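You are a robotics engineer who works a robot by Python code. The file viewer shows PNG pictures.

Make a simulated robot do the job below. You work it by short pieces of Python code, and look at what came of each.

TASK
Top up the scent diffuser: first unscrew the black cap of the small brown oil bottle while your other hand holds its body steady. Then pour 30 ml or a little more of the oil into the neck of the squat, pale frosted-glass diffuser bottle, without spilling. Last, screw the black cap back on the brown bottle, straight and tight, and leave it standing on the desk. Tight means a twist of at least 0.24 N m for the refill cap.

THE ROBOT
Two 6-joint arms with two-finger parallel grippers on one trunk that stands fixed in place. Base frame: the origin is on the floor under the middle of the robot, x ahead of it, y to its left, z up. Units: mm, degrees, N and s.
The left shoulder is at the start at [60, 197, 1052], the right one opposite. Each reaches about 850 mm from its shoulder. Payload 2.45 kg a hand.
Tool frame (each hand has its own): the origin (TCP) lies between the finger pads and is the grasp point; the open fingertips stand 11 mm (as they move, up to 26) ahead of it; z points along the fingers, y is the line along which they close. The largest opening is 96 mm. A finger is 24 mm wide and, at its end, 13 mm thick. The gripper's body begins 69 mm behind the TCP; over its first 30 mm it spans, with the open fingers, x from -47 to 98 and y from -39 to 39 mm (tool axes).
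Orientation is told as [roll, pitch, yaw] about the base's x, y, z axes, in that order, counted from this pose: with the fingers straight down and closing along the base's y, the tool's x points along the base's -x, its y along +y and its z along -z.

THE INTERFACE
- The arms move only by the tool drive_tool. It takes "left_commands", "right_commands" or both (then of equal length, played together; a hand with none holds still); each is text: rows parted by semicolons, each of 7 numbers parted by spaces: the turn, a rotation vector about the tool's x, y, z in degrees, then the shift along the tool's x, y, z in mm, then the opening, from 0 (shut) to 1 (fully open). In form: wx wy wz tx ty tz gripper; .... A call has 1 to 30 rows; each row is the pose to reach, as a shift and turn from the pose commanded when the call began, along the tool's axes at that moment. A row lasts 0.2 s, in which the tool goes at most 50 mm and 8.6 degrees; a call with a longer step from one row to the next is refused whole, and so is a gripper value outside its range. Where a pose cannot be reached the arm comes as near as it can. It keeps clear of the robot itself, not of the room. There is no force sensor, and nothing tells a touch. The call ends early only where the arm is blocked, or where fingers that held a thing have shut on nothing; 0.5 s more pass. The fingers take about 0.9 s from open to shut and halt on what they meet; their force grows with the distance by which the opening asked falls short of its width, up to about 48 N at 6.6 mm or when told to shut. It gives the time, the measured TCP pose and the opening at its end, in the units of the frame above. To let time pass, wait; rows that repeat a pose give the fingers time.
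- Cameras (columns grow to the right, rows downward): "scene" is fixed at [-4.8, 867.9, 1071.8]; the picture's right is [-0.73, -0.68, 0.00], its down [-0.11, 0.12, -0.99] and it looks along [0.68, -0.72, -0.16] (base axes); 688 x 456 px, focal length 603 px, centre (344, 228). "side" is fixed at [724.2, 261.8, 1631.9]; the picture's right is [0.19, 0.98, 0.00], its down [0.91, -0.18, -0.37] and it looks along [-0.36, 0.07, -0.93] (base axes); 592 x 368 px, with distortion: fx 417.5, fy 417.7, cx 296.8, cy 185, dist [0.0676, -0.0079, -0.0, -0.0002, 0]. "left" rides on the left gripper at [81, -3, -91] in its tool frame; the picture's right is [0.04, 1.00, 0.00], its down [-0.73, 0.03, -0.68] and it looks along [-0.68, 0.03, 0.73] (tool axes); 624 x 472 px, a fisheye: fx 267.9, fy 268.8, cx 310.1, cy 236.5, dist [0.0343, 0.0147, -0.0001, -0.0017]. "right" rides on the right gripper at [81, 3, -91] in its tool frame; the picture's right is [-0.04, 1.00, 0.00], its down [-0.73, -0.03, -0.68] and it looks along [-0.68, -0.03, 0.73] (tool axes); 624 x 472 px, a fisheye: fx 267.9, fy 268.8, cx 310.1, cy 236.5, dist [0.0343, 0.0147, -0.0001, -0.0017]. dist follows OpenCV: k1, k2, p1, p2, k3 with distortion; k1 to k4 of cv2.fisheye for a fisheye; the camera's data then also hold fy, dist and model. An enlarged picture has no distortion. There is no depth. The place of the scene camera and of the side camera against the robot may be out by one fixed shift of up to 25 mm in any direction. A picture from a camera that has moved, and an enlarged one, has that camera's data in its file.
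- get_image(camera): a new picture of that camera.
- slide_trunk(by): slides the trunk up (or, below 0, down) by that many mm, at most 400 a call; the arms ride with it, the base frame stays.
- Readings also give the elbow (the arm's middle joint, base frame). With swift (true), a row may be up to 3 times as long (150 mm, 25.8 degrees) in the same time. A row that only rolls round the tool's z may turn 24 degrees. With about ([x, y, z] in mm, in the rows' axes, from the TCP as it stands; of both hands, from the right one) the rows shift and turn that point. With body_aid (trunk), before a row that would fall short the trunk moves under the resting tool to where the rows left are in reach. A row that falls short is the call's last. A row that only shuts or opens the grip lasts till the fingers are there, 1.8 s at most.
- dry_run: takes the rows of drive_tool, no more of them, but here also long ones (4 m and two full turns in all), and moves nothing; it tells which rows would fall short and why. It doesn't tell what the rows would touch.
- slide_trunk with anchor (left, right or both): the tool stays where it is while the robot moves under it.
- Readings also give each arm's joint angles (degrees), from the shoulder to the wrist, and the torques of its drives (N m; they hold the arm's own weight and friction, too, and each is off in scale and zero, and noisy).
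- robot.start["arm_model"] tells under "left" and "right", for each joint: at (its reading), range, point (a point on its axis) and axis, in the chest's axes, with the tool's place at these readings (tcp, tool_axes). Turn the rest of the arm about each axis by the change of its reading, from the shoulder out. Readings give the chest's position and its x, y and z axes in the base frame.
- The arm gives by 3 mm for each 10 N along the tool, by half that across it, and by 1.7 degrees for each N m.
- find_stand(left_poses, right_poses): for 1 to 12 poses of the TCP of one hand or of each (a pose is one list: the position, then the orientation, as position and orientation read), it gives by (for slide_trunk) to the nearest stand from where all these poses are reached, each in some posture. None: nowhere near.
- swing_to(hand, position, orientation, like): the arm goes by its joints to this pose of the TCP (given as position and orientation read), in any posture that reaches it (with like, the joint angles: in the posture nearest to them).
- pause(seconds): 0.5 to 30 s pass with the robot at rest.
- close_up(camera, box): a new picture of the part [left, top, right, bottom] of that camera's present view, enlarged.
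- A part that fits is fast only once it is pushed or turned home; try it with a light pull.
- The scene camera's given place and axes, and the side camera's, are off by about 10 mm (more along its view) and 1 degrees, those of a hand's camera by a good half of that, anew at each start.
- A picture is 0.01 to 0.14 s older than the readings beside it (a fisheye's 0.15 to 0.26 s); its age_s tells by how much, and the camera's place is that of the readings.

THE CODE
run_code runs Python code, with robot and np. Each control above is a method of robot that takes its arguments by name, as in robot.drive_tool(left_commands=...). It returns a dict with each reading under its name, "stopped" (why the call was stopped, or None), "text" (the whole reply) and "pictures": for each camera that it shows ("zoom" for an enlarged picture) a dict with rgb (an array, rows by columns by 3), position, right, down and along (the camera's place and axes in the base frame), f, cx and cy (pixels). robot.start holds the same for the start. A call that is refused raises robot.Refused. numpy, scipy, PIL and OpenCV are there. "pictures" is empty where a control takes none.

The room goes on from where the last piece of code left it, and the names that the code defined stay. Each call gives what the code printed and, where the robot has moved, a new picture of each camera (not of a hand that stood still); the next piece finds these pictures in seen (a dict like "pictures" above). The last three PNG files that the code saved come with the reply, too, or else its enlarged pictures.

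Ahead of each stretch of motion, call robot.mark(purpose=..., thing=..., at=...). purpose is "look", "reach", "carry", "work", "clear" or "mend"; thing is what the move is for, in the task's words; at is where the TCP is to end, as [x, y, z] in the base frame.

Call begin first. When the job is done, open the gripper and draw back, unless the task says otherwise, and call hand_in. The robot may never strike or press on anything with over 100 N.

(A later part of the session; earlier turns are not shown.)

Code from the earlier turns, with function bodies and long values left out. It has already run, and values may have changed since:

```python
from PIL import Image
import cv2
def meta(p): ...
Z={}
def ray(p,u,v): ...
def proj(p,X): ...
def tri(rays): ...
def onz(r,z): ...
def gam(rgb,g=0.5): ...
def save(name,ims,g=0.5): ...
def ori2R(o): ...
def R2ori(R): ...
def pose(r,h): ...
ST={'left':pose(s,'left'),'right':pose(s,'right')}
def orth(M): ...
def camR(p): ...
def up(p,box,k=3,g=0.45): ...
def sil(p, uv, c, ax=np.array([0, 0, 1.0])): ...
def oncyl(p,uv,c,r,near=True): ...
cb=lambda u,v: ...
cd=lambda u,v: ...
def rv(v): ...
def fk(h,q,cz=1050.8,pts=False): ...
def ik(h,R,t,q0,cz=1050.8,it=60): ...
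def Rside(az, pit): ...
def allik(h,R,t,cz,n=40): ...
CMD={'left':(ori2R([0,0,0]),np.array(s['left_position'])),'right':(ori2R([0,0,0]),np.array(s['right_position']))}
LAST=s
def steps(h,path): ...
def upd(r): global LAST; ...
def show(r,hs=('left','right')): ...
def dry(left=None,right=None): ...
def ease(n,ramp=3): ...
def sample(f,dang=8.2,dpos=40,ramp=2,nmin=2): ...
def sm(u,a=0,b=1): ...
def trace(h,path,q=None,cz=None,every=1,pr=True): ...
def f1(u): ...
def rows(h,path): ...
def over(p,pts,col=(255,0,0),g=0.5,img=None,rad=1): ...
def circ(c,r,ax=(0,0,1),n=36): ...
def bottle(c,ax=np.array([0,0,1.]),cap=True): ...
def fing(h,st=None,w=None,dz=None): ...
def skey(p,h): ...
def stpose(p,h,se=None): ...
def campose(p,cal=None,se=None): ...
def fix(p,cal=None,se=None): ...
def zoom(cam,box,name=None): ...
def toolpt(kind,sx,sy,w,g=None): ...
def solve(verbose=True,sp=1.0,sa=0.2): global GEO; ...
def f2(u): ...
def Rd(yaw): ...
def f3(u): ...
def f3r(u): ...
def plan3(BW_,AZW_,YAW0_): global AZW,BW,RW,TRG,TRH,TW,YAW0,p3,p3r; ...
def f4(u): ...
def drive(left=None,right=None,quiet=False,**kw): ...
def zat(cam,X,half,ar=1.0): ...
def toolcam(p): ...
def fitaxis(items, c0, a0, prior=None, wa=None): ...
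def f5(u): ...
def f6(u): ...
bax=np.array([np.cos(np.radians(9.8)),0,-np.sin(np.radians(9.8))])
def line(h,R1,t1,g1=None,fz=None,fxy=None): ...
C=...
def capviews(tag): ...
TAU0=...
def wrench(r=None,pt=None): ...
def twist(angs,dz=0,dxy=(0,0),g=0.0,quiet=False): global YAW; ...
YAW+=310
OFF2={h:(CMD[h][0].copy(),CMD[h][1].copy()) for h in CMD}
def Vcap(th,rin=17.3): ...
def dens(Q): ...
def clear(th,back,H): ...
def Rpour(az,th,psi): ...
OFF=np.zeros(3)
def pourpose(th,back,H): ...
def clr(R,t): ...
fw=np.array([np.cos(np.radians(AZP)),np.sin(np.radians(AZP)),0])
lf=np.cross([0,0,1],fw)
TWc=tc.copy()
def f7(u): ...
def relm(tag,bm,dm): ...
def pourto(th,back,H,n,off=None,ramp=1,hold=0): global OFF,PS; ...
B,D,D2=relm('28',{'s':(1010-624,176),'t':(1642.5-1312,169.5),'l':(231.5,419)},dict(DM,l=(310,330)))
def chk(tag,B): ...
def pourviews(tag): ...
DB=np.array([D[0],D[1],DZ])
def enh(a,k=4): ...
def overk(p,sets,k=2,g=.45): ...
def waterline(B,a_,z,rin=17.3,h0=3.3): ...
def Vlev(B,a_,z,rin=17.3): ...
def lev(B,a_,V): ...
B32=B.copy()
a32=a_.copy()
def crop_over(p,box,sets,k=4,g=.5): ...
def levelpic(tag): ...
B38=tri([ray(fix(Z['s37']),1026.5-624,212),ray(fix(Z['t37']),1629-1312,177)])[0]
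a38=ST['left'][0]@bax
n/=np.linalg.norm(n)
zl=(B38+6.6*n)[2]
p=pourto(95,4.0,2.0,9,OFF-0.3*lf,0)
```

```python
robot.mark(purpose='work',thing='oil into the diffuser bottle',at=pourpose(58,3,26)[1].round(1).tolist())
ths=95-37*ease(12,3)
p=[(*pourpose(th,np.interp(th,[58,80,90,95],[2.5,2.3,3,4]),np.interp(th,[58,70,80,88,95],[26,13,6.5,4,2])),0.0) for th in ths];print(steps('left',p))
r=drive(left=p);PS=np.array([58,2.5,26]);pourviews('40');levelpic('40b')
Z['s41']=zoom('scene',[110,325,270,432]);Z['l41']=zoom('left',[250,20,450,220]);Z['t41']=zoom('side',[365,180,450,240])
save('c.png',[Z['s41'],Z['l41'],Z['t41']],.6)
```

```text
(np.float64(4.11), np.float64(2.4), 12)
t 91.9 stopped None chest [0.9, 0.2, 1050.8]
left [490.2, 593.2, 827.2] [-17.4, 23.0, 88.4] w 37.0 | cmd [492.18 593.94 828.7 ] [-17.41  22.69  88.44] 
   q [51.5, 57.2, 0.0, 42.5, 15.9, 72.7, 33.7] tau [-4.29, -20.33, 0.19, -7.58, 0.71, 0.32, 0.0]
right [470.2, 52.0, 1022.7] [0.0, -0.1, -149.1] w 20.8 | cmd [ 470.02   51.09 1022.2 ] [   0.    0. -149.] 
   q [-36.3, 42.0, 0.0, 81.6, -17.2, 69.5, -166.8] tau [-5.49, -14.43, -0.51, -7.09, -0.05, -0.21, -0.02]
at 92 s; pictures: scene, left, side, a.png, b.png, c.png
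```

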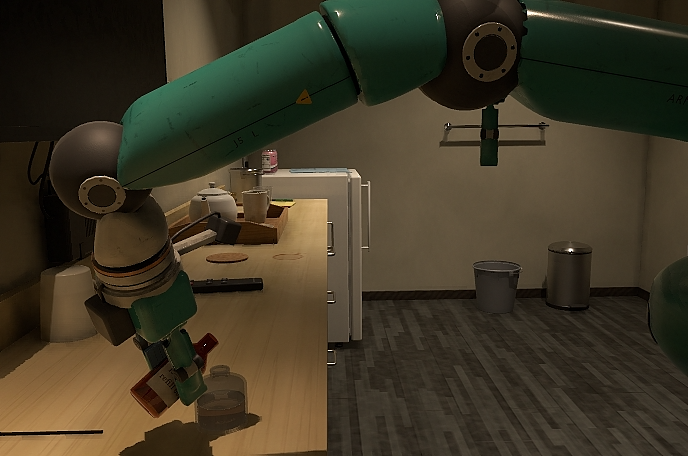

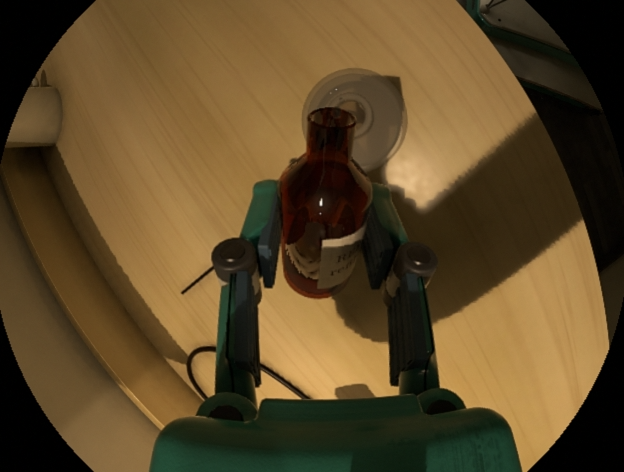

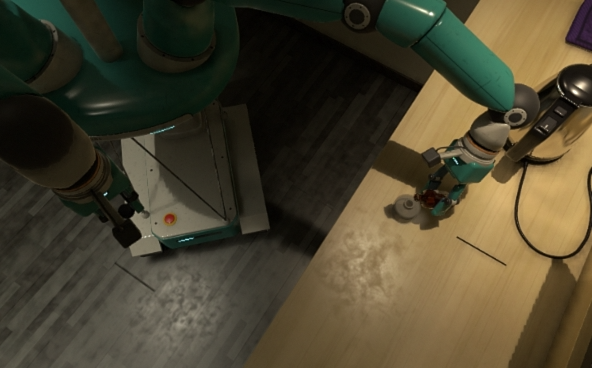

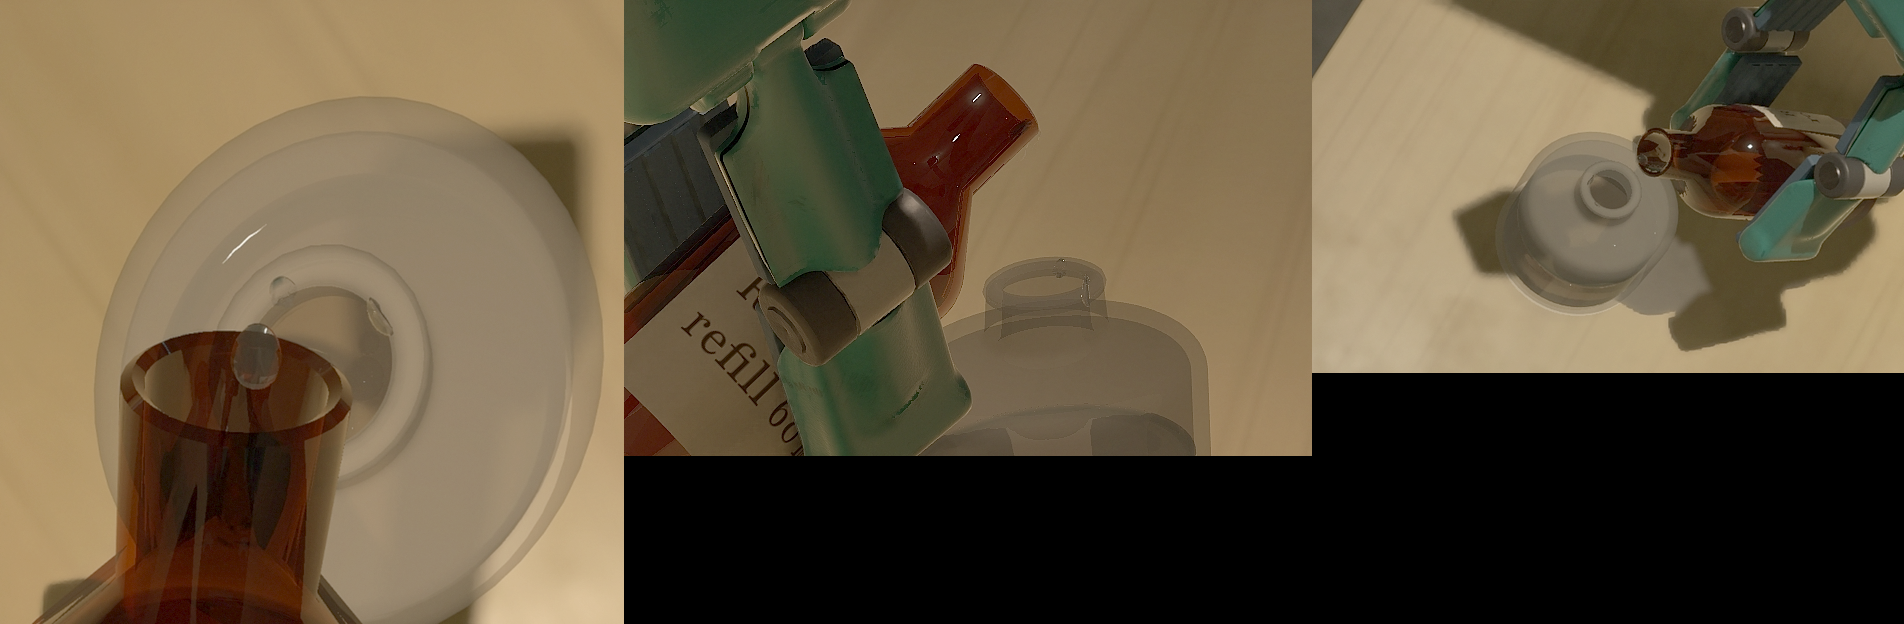

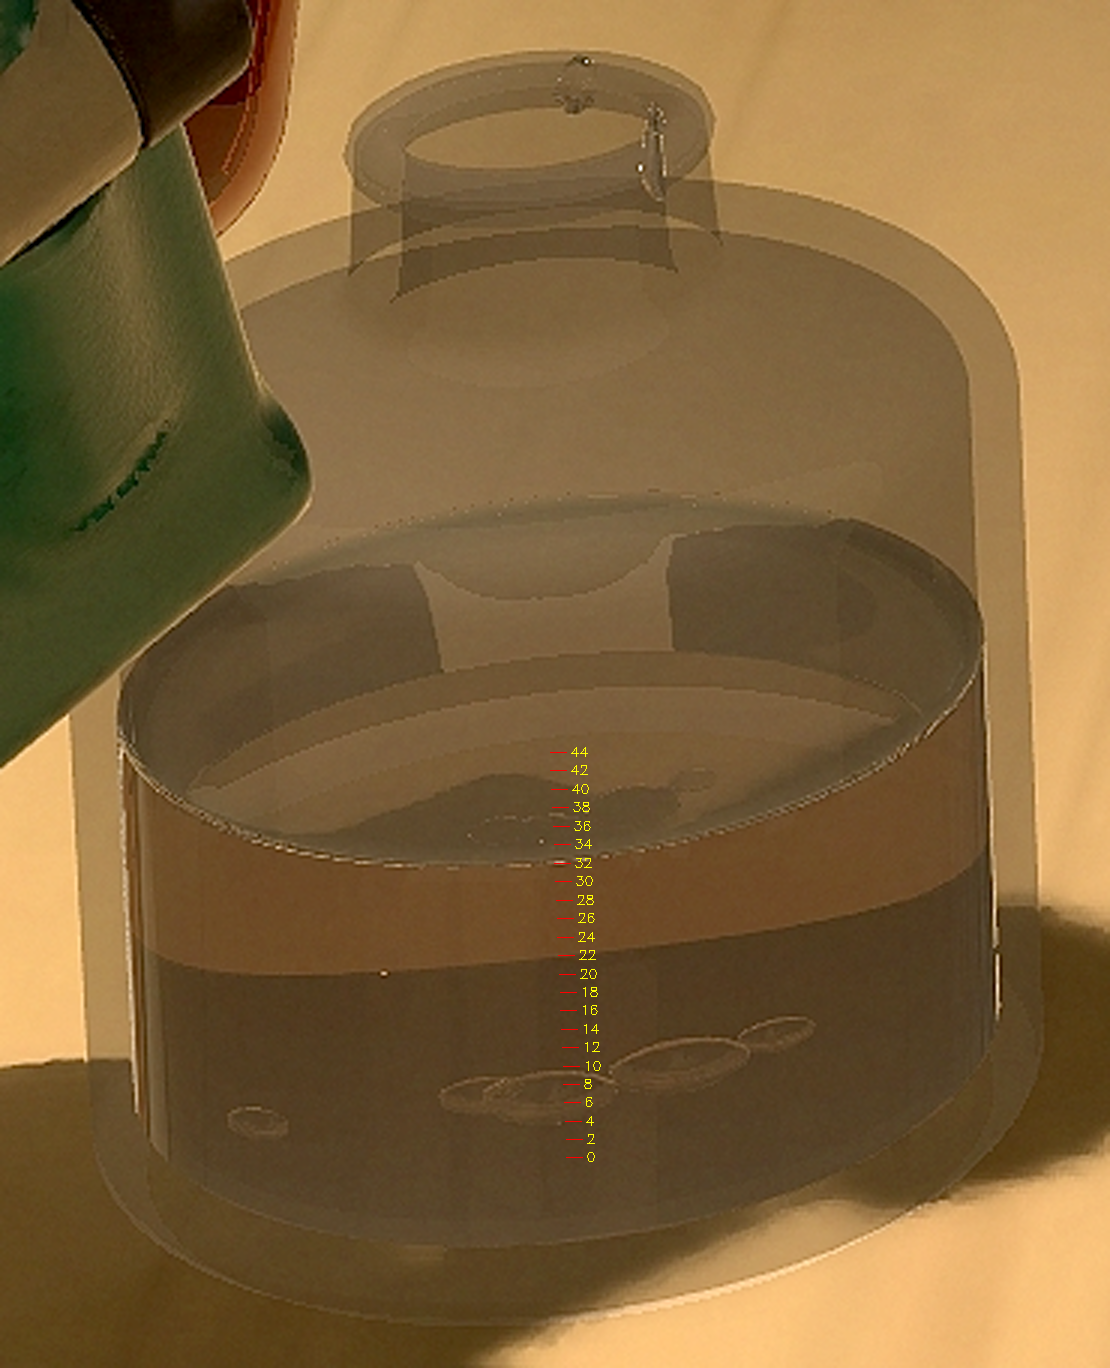

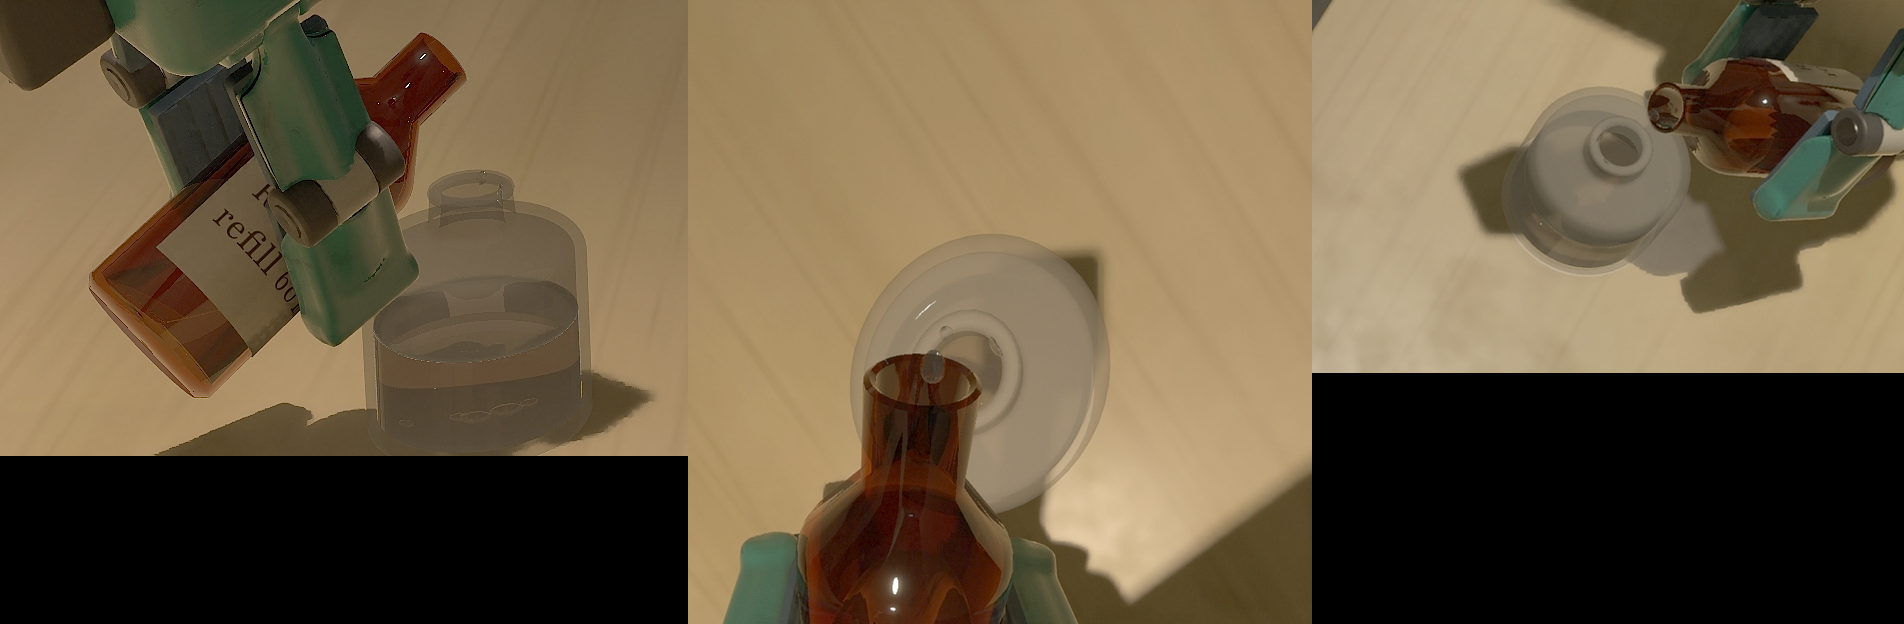

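```python
lv=[oncyl(Z['sl40b'],cd(545,862),DB,24.2),oncyl(Z['sl40b'],cd(555,497),DB,24.2,False)];print(lv,(np.mean(lv)-8.25)*1.84)
TP=CMD['left'][1].copy();print(TWc,OFF2['left'][1])
p8=[f7(u) for u in np.linspace(1,0,25)[1:]];print(steps('left',p8),[float(clr(R,t)[0]) for R,t,g in p8[:12]])
d=dry(left=p8);print(d)
if d.startswith('every'):
    robot.mark(purpose='carry',thing='small brown oil bottle',at=TWc.round(1).tolist())
    r=drive(left=p8);capviews('42')
    save('b.png',[Z['l24'],Z['s24'],Z['r24']],0.4)
```

```text
[np.float64(27.3), np.float64(27.29)] 35.04280000000001
[469.06  61.93 932.55] [469.06  61.93 932.55]
(np.float64(4.45), np.float64(35.8), 24) [12.2, 16.0, 20.2, 24.2, 24.3, 25.0, 37.6, 59.7, 86.1, 113.7, 132.6, 145.3]
every row is in reach
t 97.1 stopped None chest [1.0, 0.1, 1050.8]
left [469.0, 62.0, 931.8] [0.1, 80.2, 95.1] w 37.0 | cmd [469.06  61.93 932.55] [-0.  80.2 95. ] 
   q [15.1, 46.3, 0.0, 112.5, 70.0, 65.7, 21.0] tau [-5.49, -14.21, 0.12, -2.86, 0.57, 1.58, -0.1]
right [470.3, 51.8, 1022.6] [0.0, -0.1, -149.1] w 20.8 | cmd [ 470.02   51.09 1022.2 ] [   0.    0. -149.] 
   q [-36.3, 42.0, 0.0, 81.6, -17.2, 69.5, -166.8] tau [-5.48, -14.38, -0.6, -7.32, -0.07, -0.16, -0.01]
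at 97 s; pictures: scene, left, side, a.png, b.png
```

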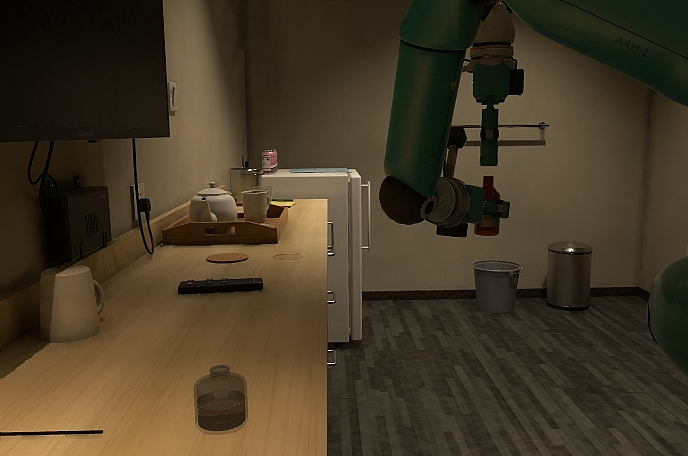

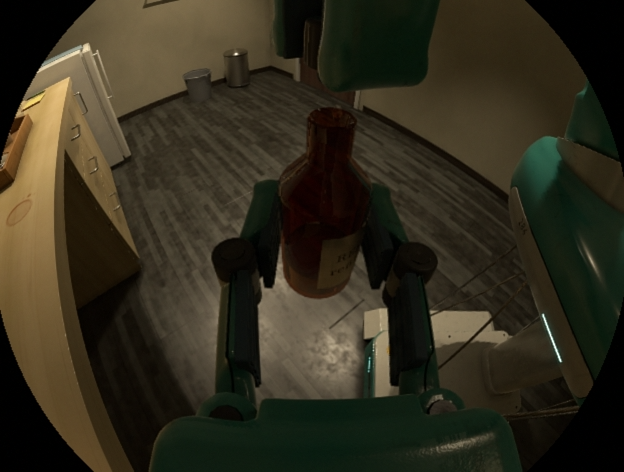

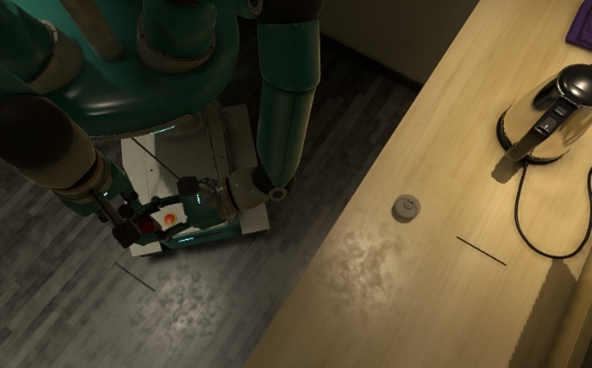

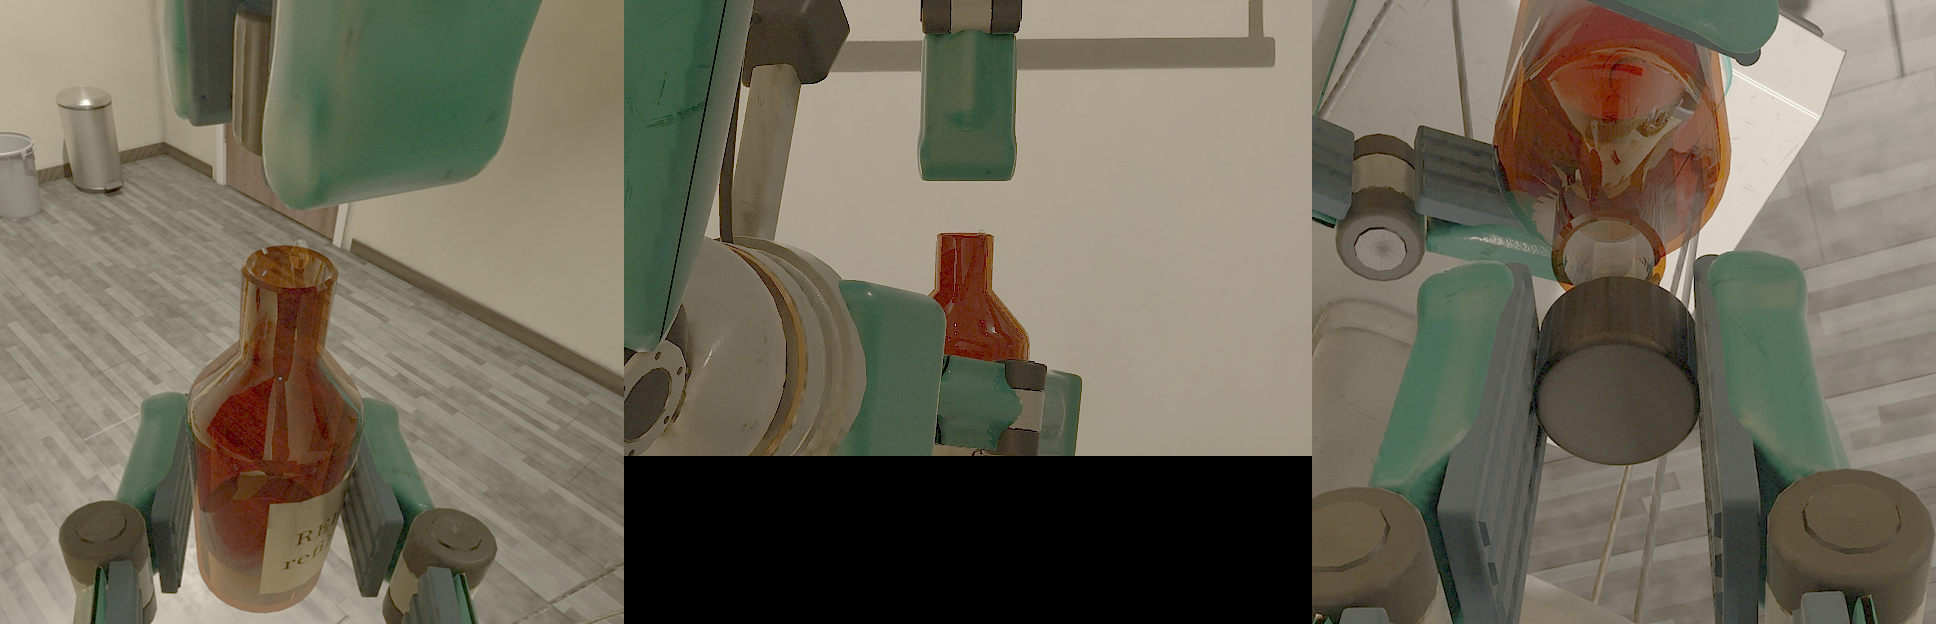

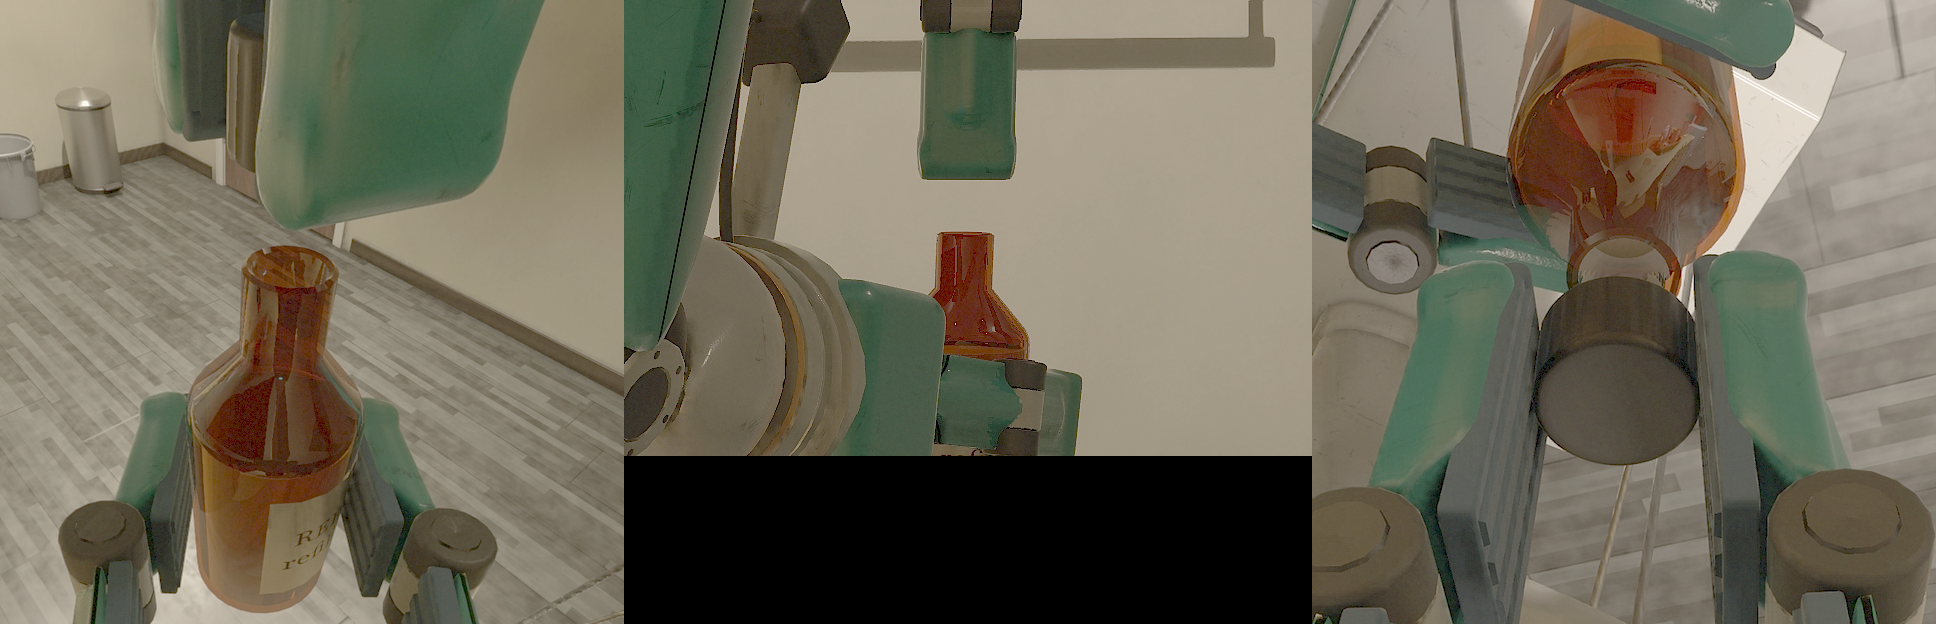

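```python
capviews('43')
R,t=ST['right']
Z['r44']=zoom('right',[270,160,330,240]);Z['s44']=zat('scene',C+[0,0,5],38)
axp=np.array([t+R@[0,0,z] for z in np.arange(12,60,2)])
Image.fromarray(np.hstack([over(Z['r44'],np.vstack([axp,circ(t+R@[0,0,12.6],10.3),circ(t+R@[0,0,41],8.1)]),g=.4),cv2.resize(over(Z['s44'],axp,g=.5,rad=0)[124:332,244:444],None,fx=3,fy=3)])).save('b.png')
```

```text
at 97 s; pictures: a.png, b.png
```

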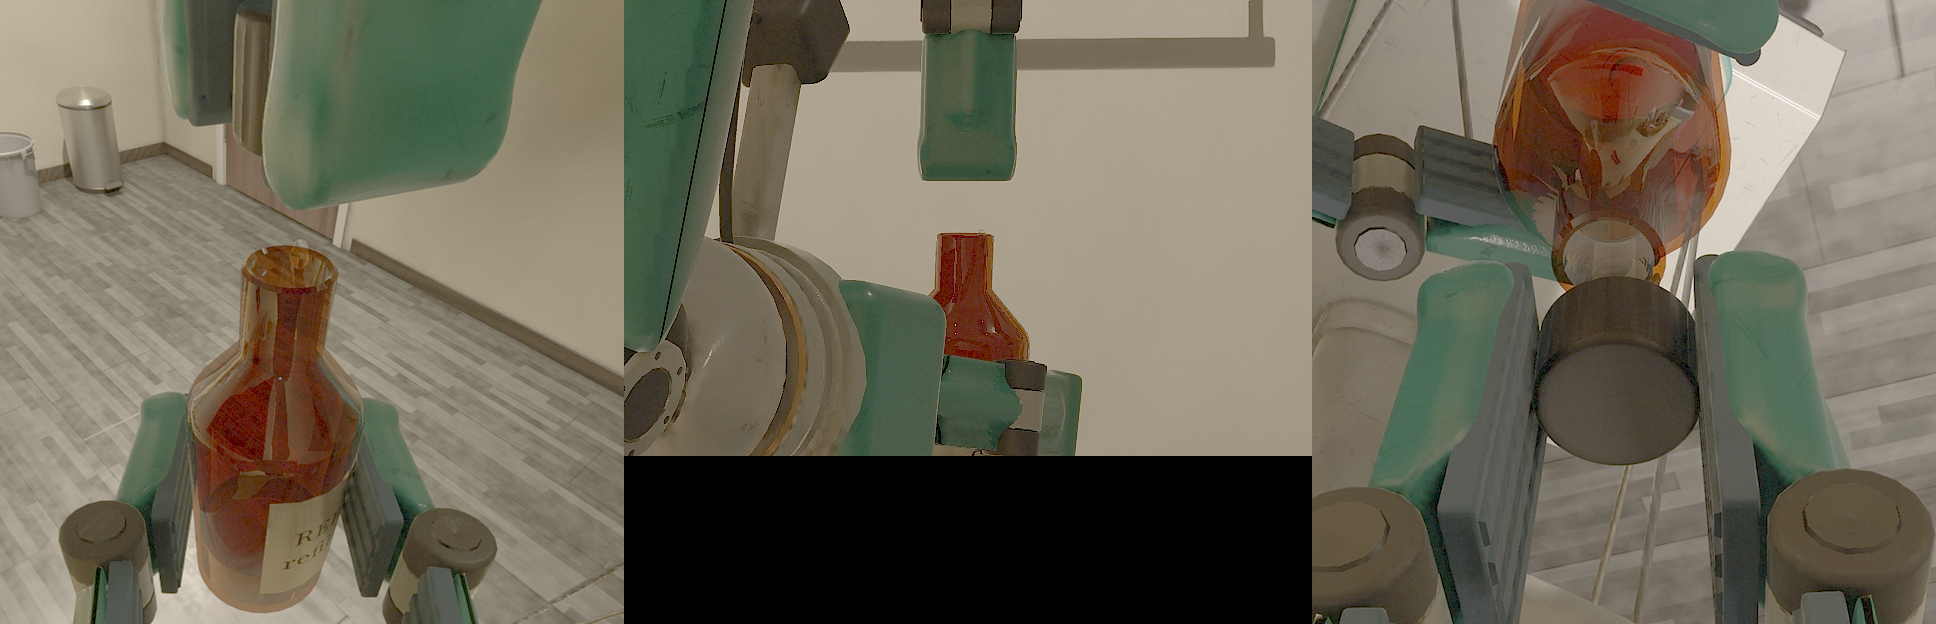

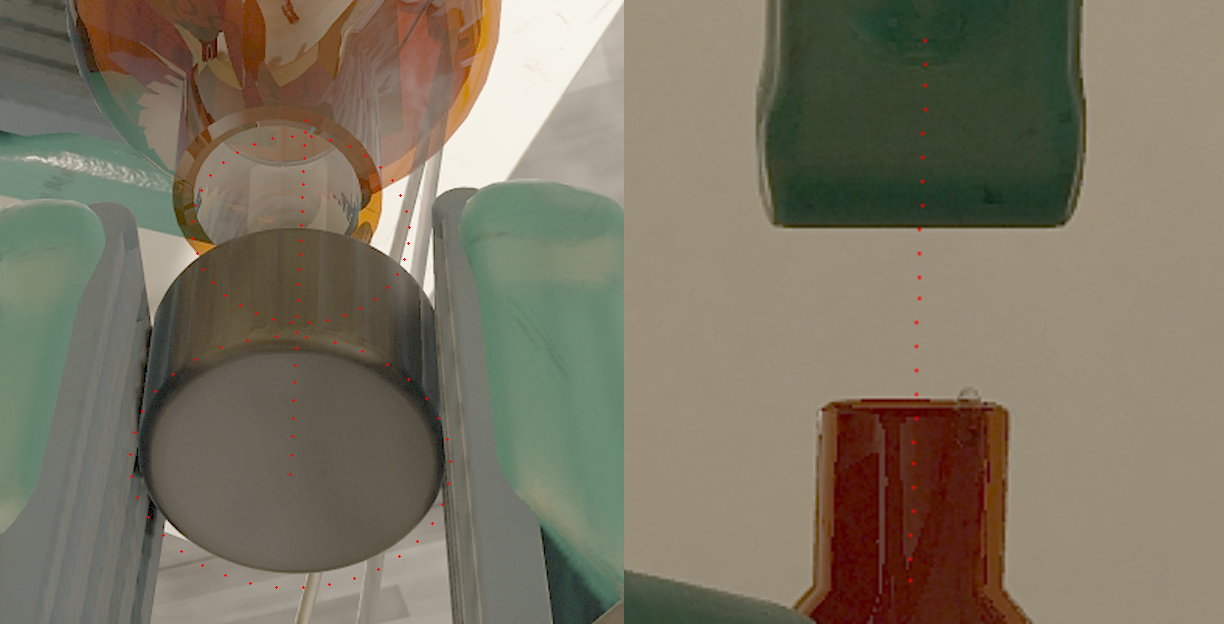

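```python
def shift(a,b,box,m=30):
    A=cv2.cvtColor(gam(a['rgb'],.5),cv2.COLOR_RGB2GRAY).astype(np.float32);Bm=cv2.cvtColor(gam(b['rgb'],.5),cv2.COLOR_RGB2GRAY).astype(np.float32)
    x0,y0,x1,y1=box;X0=max(0,x0-m);Y0=max(0,y0-m)
    c=cv2.matchTemplate(Bm[Y0:y1+m,X0:x1+m],A[y0:y1,x0:x1],cv2.TM_CCOEFF_NORMED);j,i=np.unravel_index(c.argmax(),c.shape)
    return int(X0+i-x0),int(Y0+j-y0),round(float(c.max()),2)
for k in['s24','s43','r24','r43','l24','l43']: print(k,[Z[k][x] for x in('f','cx','cy')])
print('scene neck',shift(Z['s24'],Z['s43'],[300,215,410,330]),'finger',shift(Z['s24'],Z['s43'],[280,60,410,200]),'bar',shift(Z['s24'],Z['s43'],[590,20,660,80],10))
print('right knuckle',shift(Z['r24'],Z['r43'],[40,210,130,320]),'cap',shift(Z['r24'],Z['r43'],[230,350,380,470]))
print('left finger',shift(Z['l24'],Z['l43'],[240,120,520,240]))
Image.fromarray(np.hstack([np.dstack([gam(Z[c+'24']['rgb'],.4)[:456,:,0],gam(Z[c+'43']['rgb'],.4)[:456,:,0],gam(Z[c+'43']['rgb'],.4)[:456,:,0]]) for c in'lsr'])).save('a.png')
```

```text
s24 [3272.3, -443.1, 515.7]
s43 [3272.3, -443.1, 515.7]
r24 [1112.5, 358.8, 478.0]
r43 [1112.5, 358.8, 478.0]
l24 [488.5, 246.4, 497.6]
l43 [488.5, 246.4, 497.6]
scene neck (0, 1, 0.99) finger (0, 1, 0.99) bar (0, 0, 1.0)
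right knuckle (-12, -13, 0.89) cap (0, 0, 0.98)
left finger (6, -19, 0.96)
at 97 s; pictures: a.png
```

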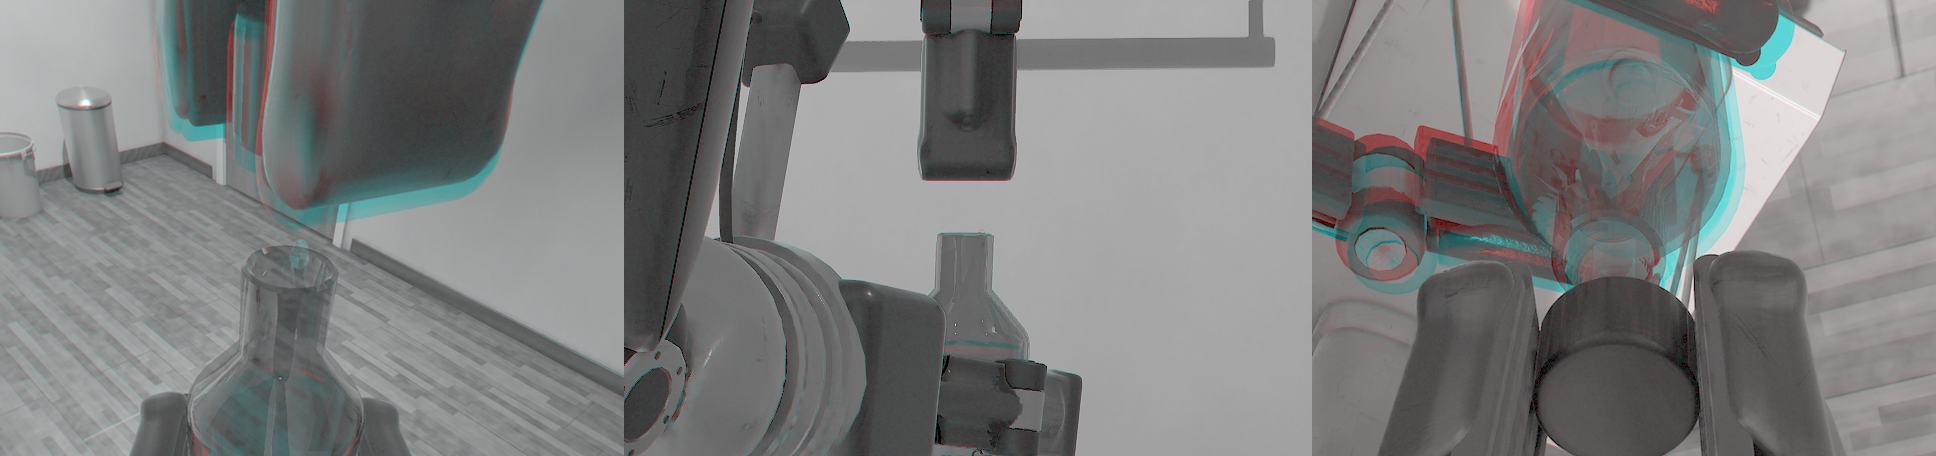

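```python
upd(robot.pause(seconds=0.5));show(LAST)
capviews('45')
R,t=ST['right']
Z['r46']=zoom('right',[270,160,330,240]);Z['s46']=zat('scene',C+[0,0,5],38)
axp=np.array([t+R@[0,0,z] for z in np.arange(12,60,2)])
Image.fromarray(np.hstack([over(Z['r46'],np.vstack([axp,circ(t+R@[0,0,12.6],10.3),circ(t+R@[0,0,41.7],8.1)]),g=.4),cv2.resize(over(Z['s46'],axp,g=.5,rad=0)[124:332,244:444],None,fx=3,fy=3)])).save('b.png')
```

```text
t 97.6 stopped None chest [0.9, 0.1, 1050.8]
left [468.9, 62.3, 931.9] [0.2, 80.2, 95.2] w 37.0 | cmd [469.06  61.93 932.55] [-0.  80.2 95. ] 
   q [15.1, 46.3, 0.0, 112.5, 69.9, 65.7, 21.1] tau [-5.43, -14.25, -0.08, -3.74, 0.51, 1.64, -0.01]
right [470.2, 51.9, 1022.7] [0.0, -0.1, -149.1] w 20.8 | cmd [ 470.02   51.09 1022.2 ] [   0.    0. -149.] 
   q [-36.3, 42.0, 0.0, 81.6, -17.2, 69.5, -166.8] tau [-5.14, -14.49, -0.69, -7.1, -0.04, -0.21, -0.01]
at 98 s; pictures: scene, side, a.png, b.png
```

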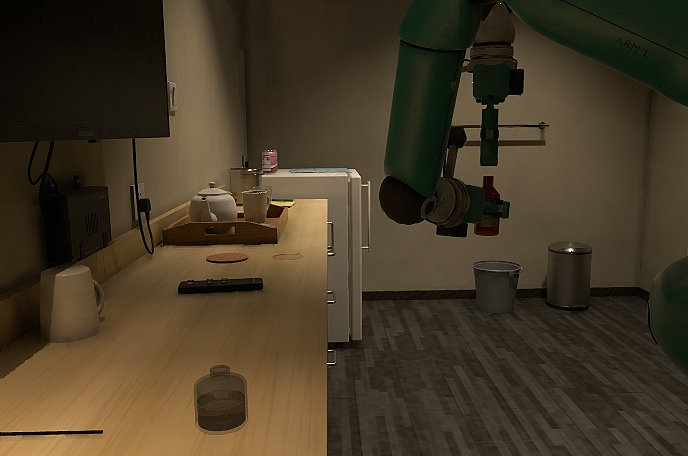

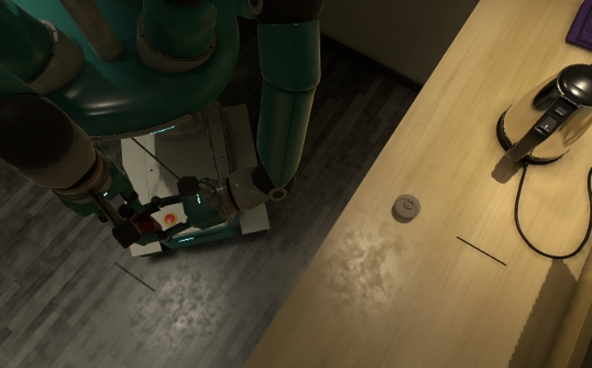

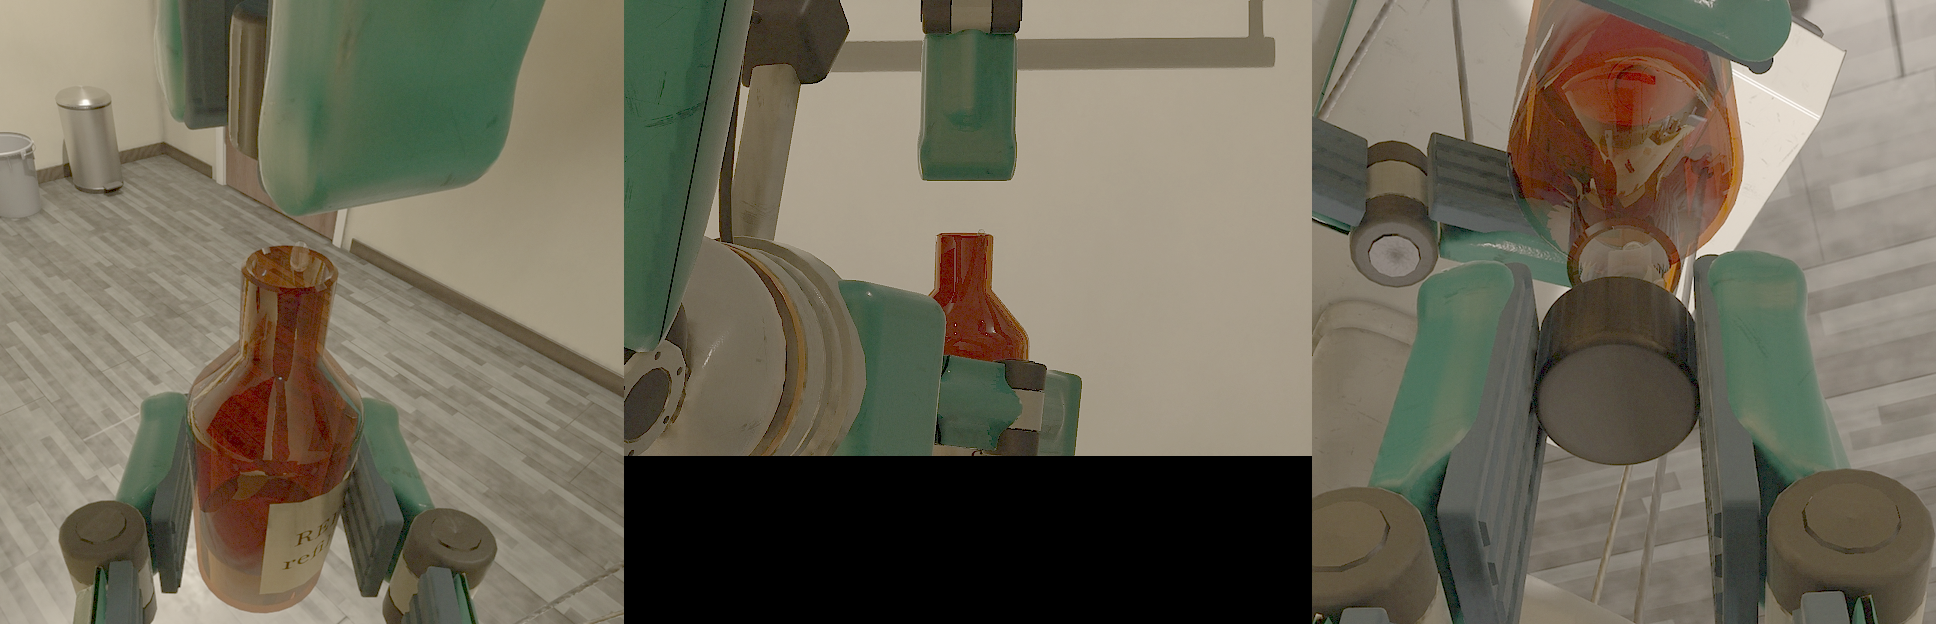

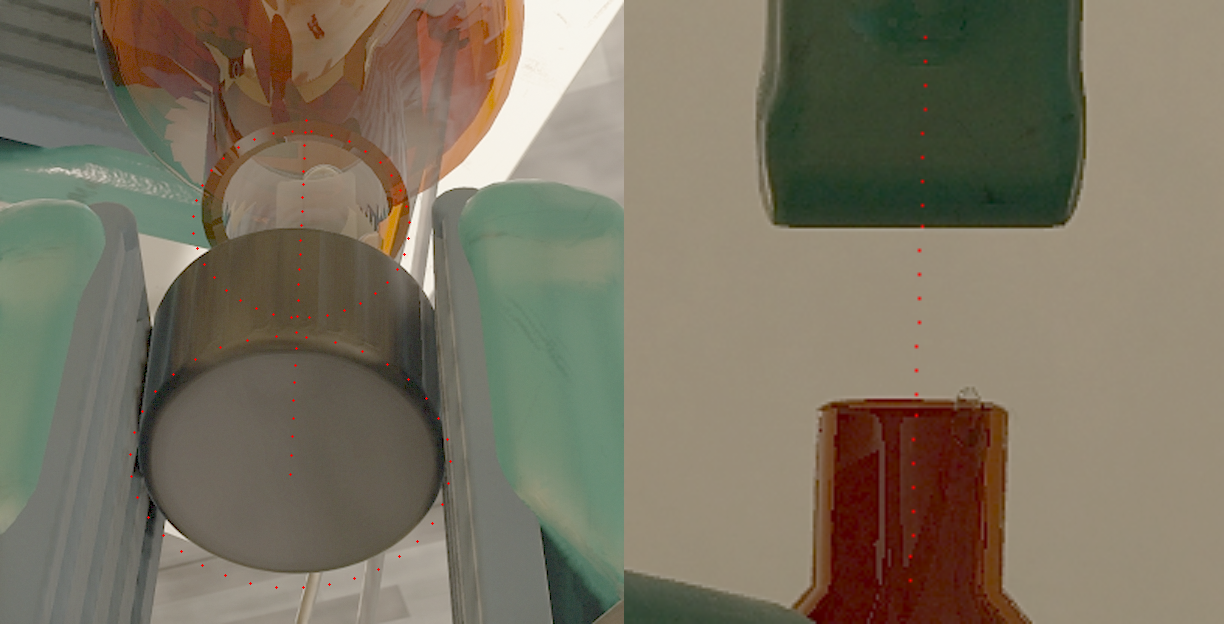

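```python
TAU0['left']=np.array([-5.45,-14.3,0.05,-3.3,0.54,1.61,-0.03]);TAU0['right']=np.array([-5.45,-14.8,-0.62,-7.27,-0.03,-0.19,0.0])
Rc,tc=CMD['right'];tc=tc.copy();tg=np.array([470.25,50.85,997.3])
robot.mark(purpose='carry',thing='black cap',at=tg.round(1).tolist())
r=drive(right=[(Rc,np.array([tg[0],tg[1],z]),0.0) for z in(1019,1014,1009,1005,1002,1000,998.5,997.3)]);print(wrench())
capviews('47')
```

```text
t 99.7 stopped None chest [0.9, 0.1, 1050.8]
left [469.1, 62.0, 931.9] [-1.3, 80.2, 93.8] w 37.0 | cmd [469.06  61.93 932.55] [-0.  80.2 95. ] 
   q [15.1, 46.3, 0.0, 112.4, 70.0, 65.7, 20.8] tau [-5.24, -14.93, 0.26, -3.85, 0.8, 1.86, 0.11]
right [469.4, 51.9, 998.4] [-0.2, -0.1, -148.9] w 20.8 | cmd [470.25  50.85 997.3 ] [   0.    0. -149.] 
   q [-35.4, 43.2, 0.0, 84.2, -17.7, 65.6, -166.4] tau [-5.84, -14.27, -0.6, -5.86, -0.14, 0.01, 0.03]
[-0.56 -0.98 -1.54 -0.03]
at 100 s; pictures: scene, right, side, a.png
```

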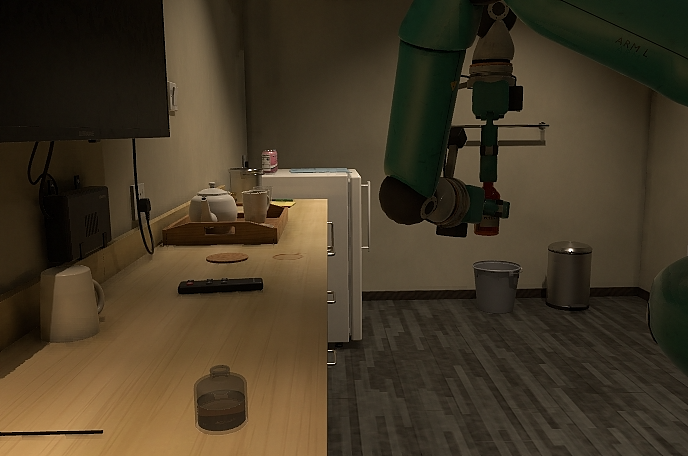

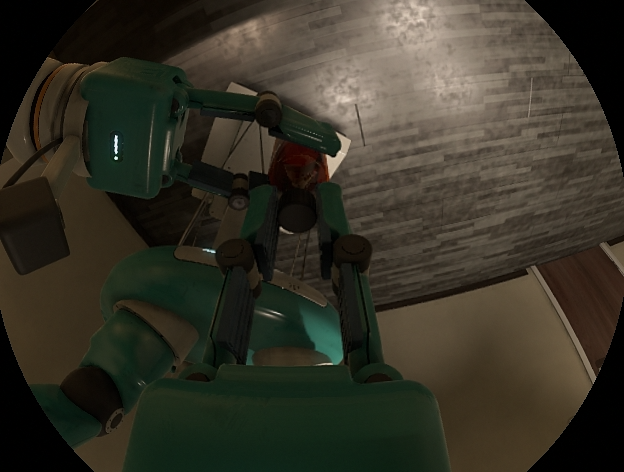

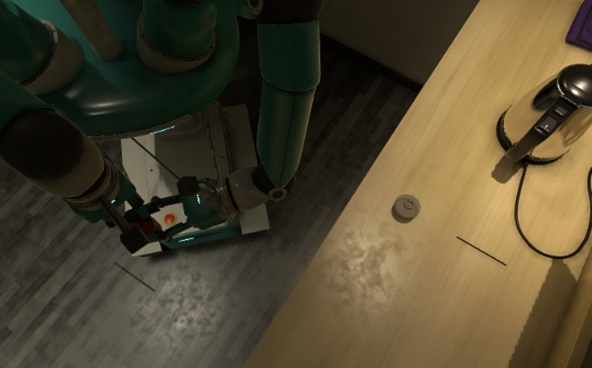

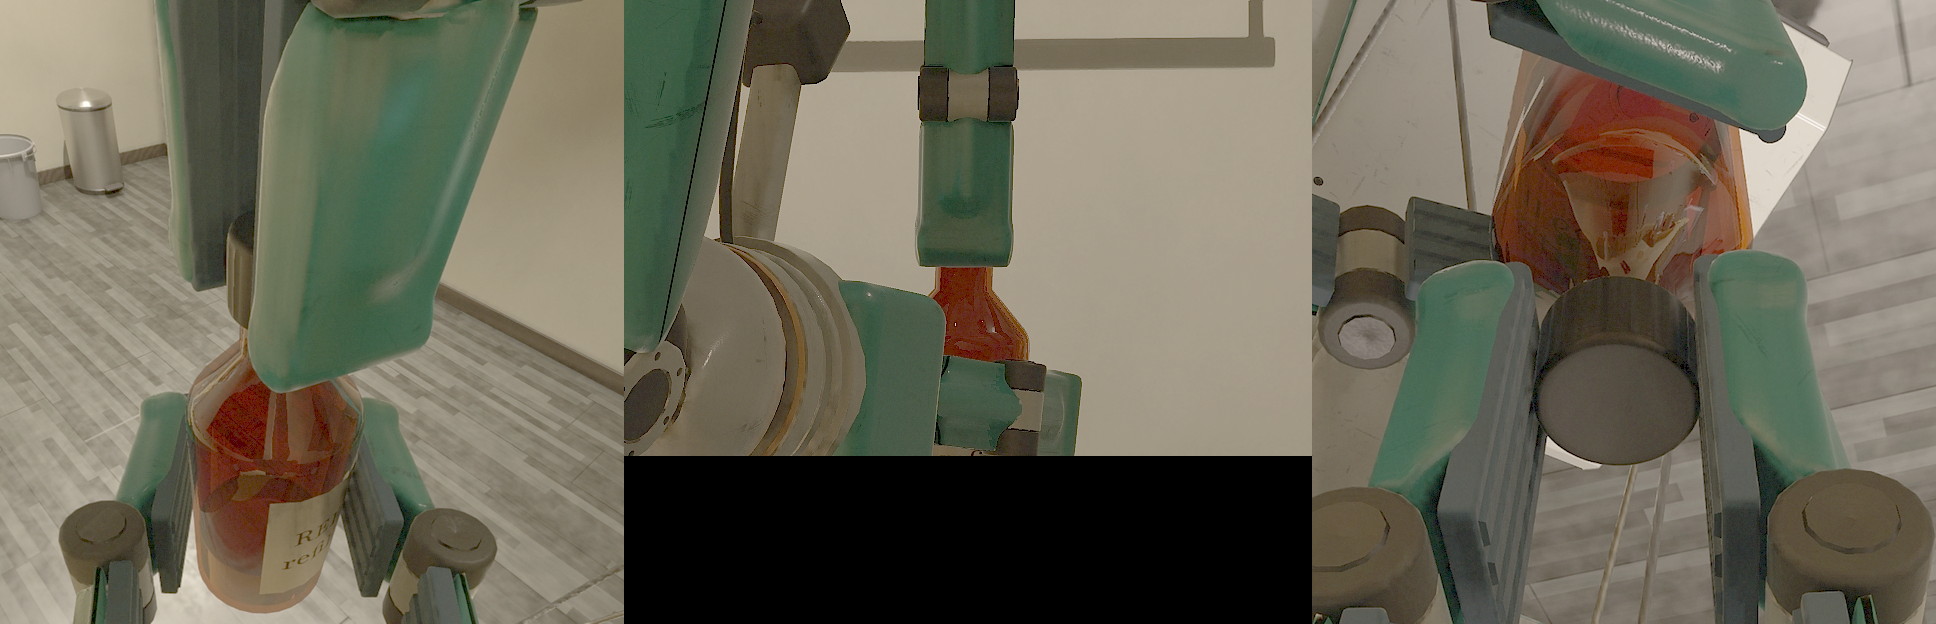

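```python
robot.mark(purpose='work',thing='black cap',at=[470.1,51.1,994.8])
t0=CMD['right'][1].copy()
p=[(Rd(YAW-274*u),t0+np.array([-0.15*u,0.25*u,-2.05*u-0.7*sm(u,0,.12)+0.5*sm(u,.6,1)]),0.0) for u in ease(17,3)];print(steps('right',p))
r=drive(right=p);YAW-=274;print(YAW,wrench())
capviews('48')
Image.fromarray(np.hstack([enh(Z[k]['rgb'][190:360,260:430],4) for k in('s19','s48')])).save('b.png')
```

```text
(np.float64(19.57), np.float64(0.5), 17)
t 103.5 stopped None chest [0.9, 0.0, 1050.8]
left [469.1, 61.7, 932.2] [0.5, 80.0, 95.5] w 37.0 | cmd [469.06  61.93 932.55] [-0.  80.2 95. ] 
   q [15.0, 46.3, 0.0, 112.4, 69.9, 65.6, 21.3] tau [-5.38, -15.01, -0.02, -3.71, 0.6, 1.87, -0.1]
right [470.4, 52.5, 996.6] [0.1, 0.1, -62.9] w 20.8 | cmd [470.1   51.1  995.05] [  0.   0. -63.] 
   q [-35.4, 43.0, 0.0, 85.0, -17.9, 64.8, 107.7] tau [-4.91, -14.78, -0.64, -6.28, -0.19, -0.05, 0.04]
-63.0 [ 0.18 -1.   -1.26 -0.02]
at 103 s; pictures: scene, right, side, a.png, b.png
```

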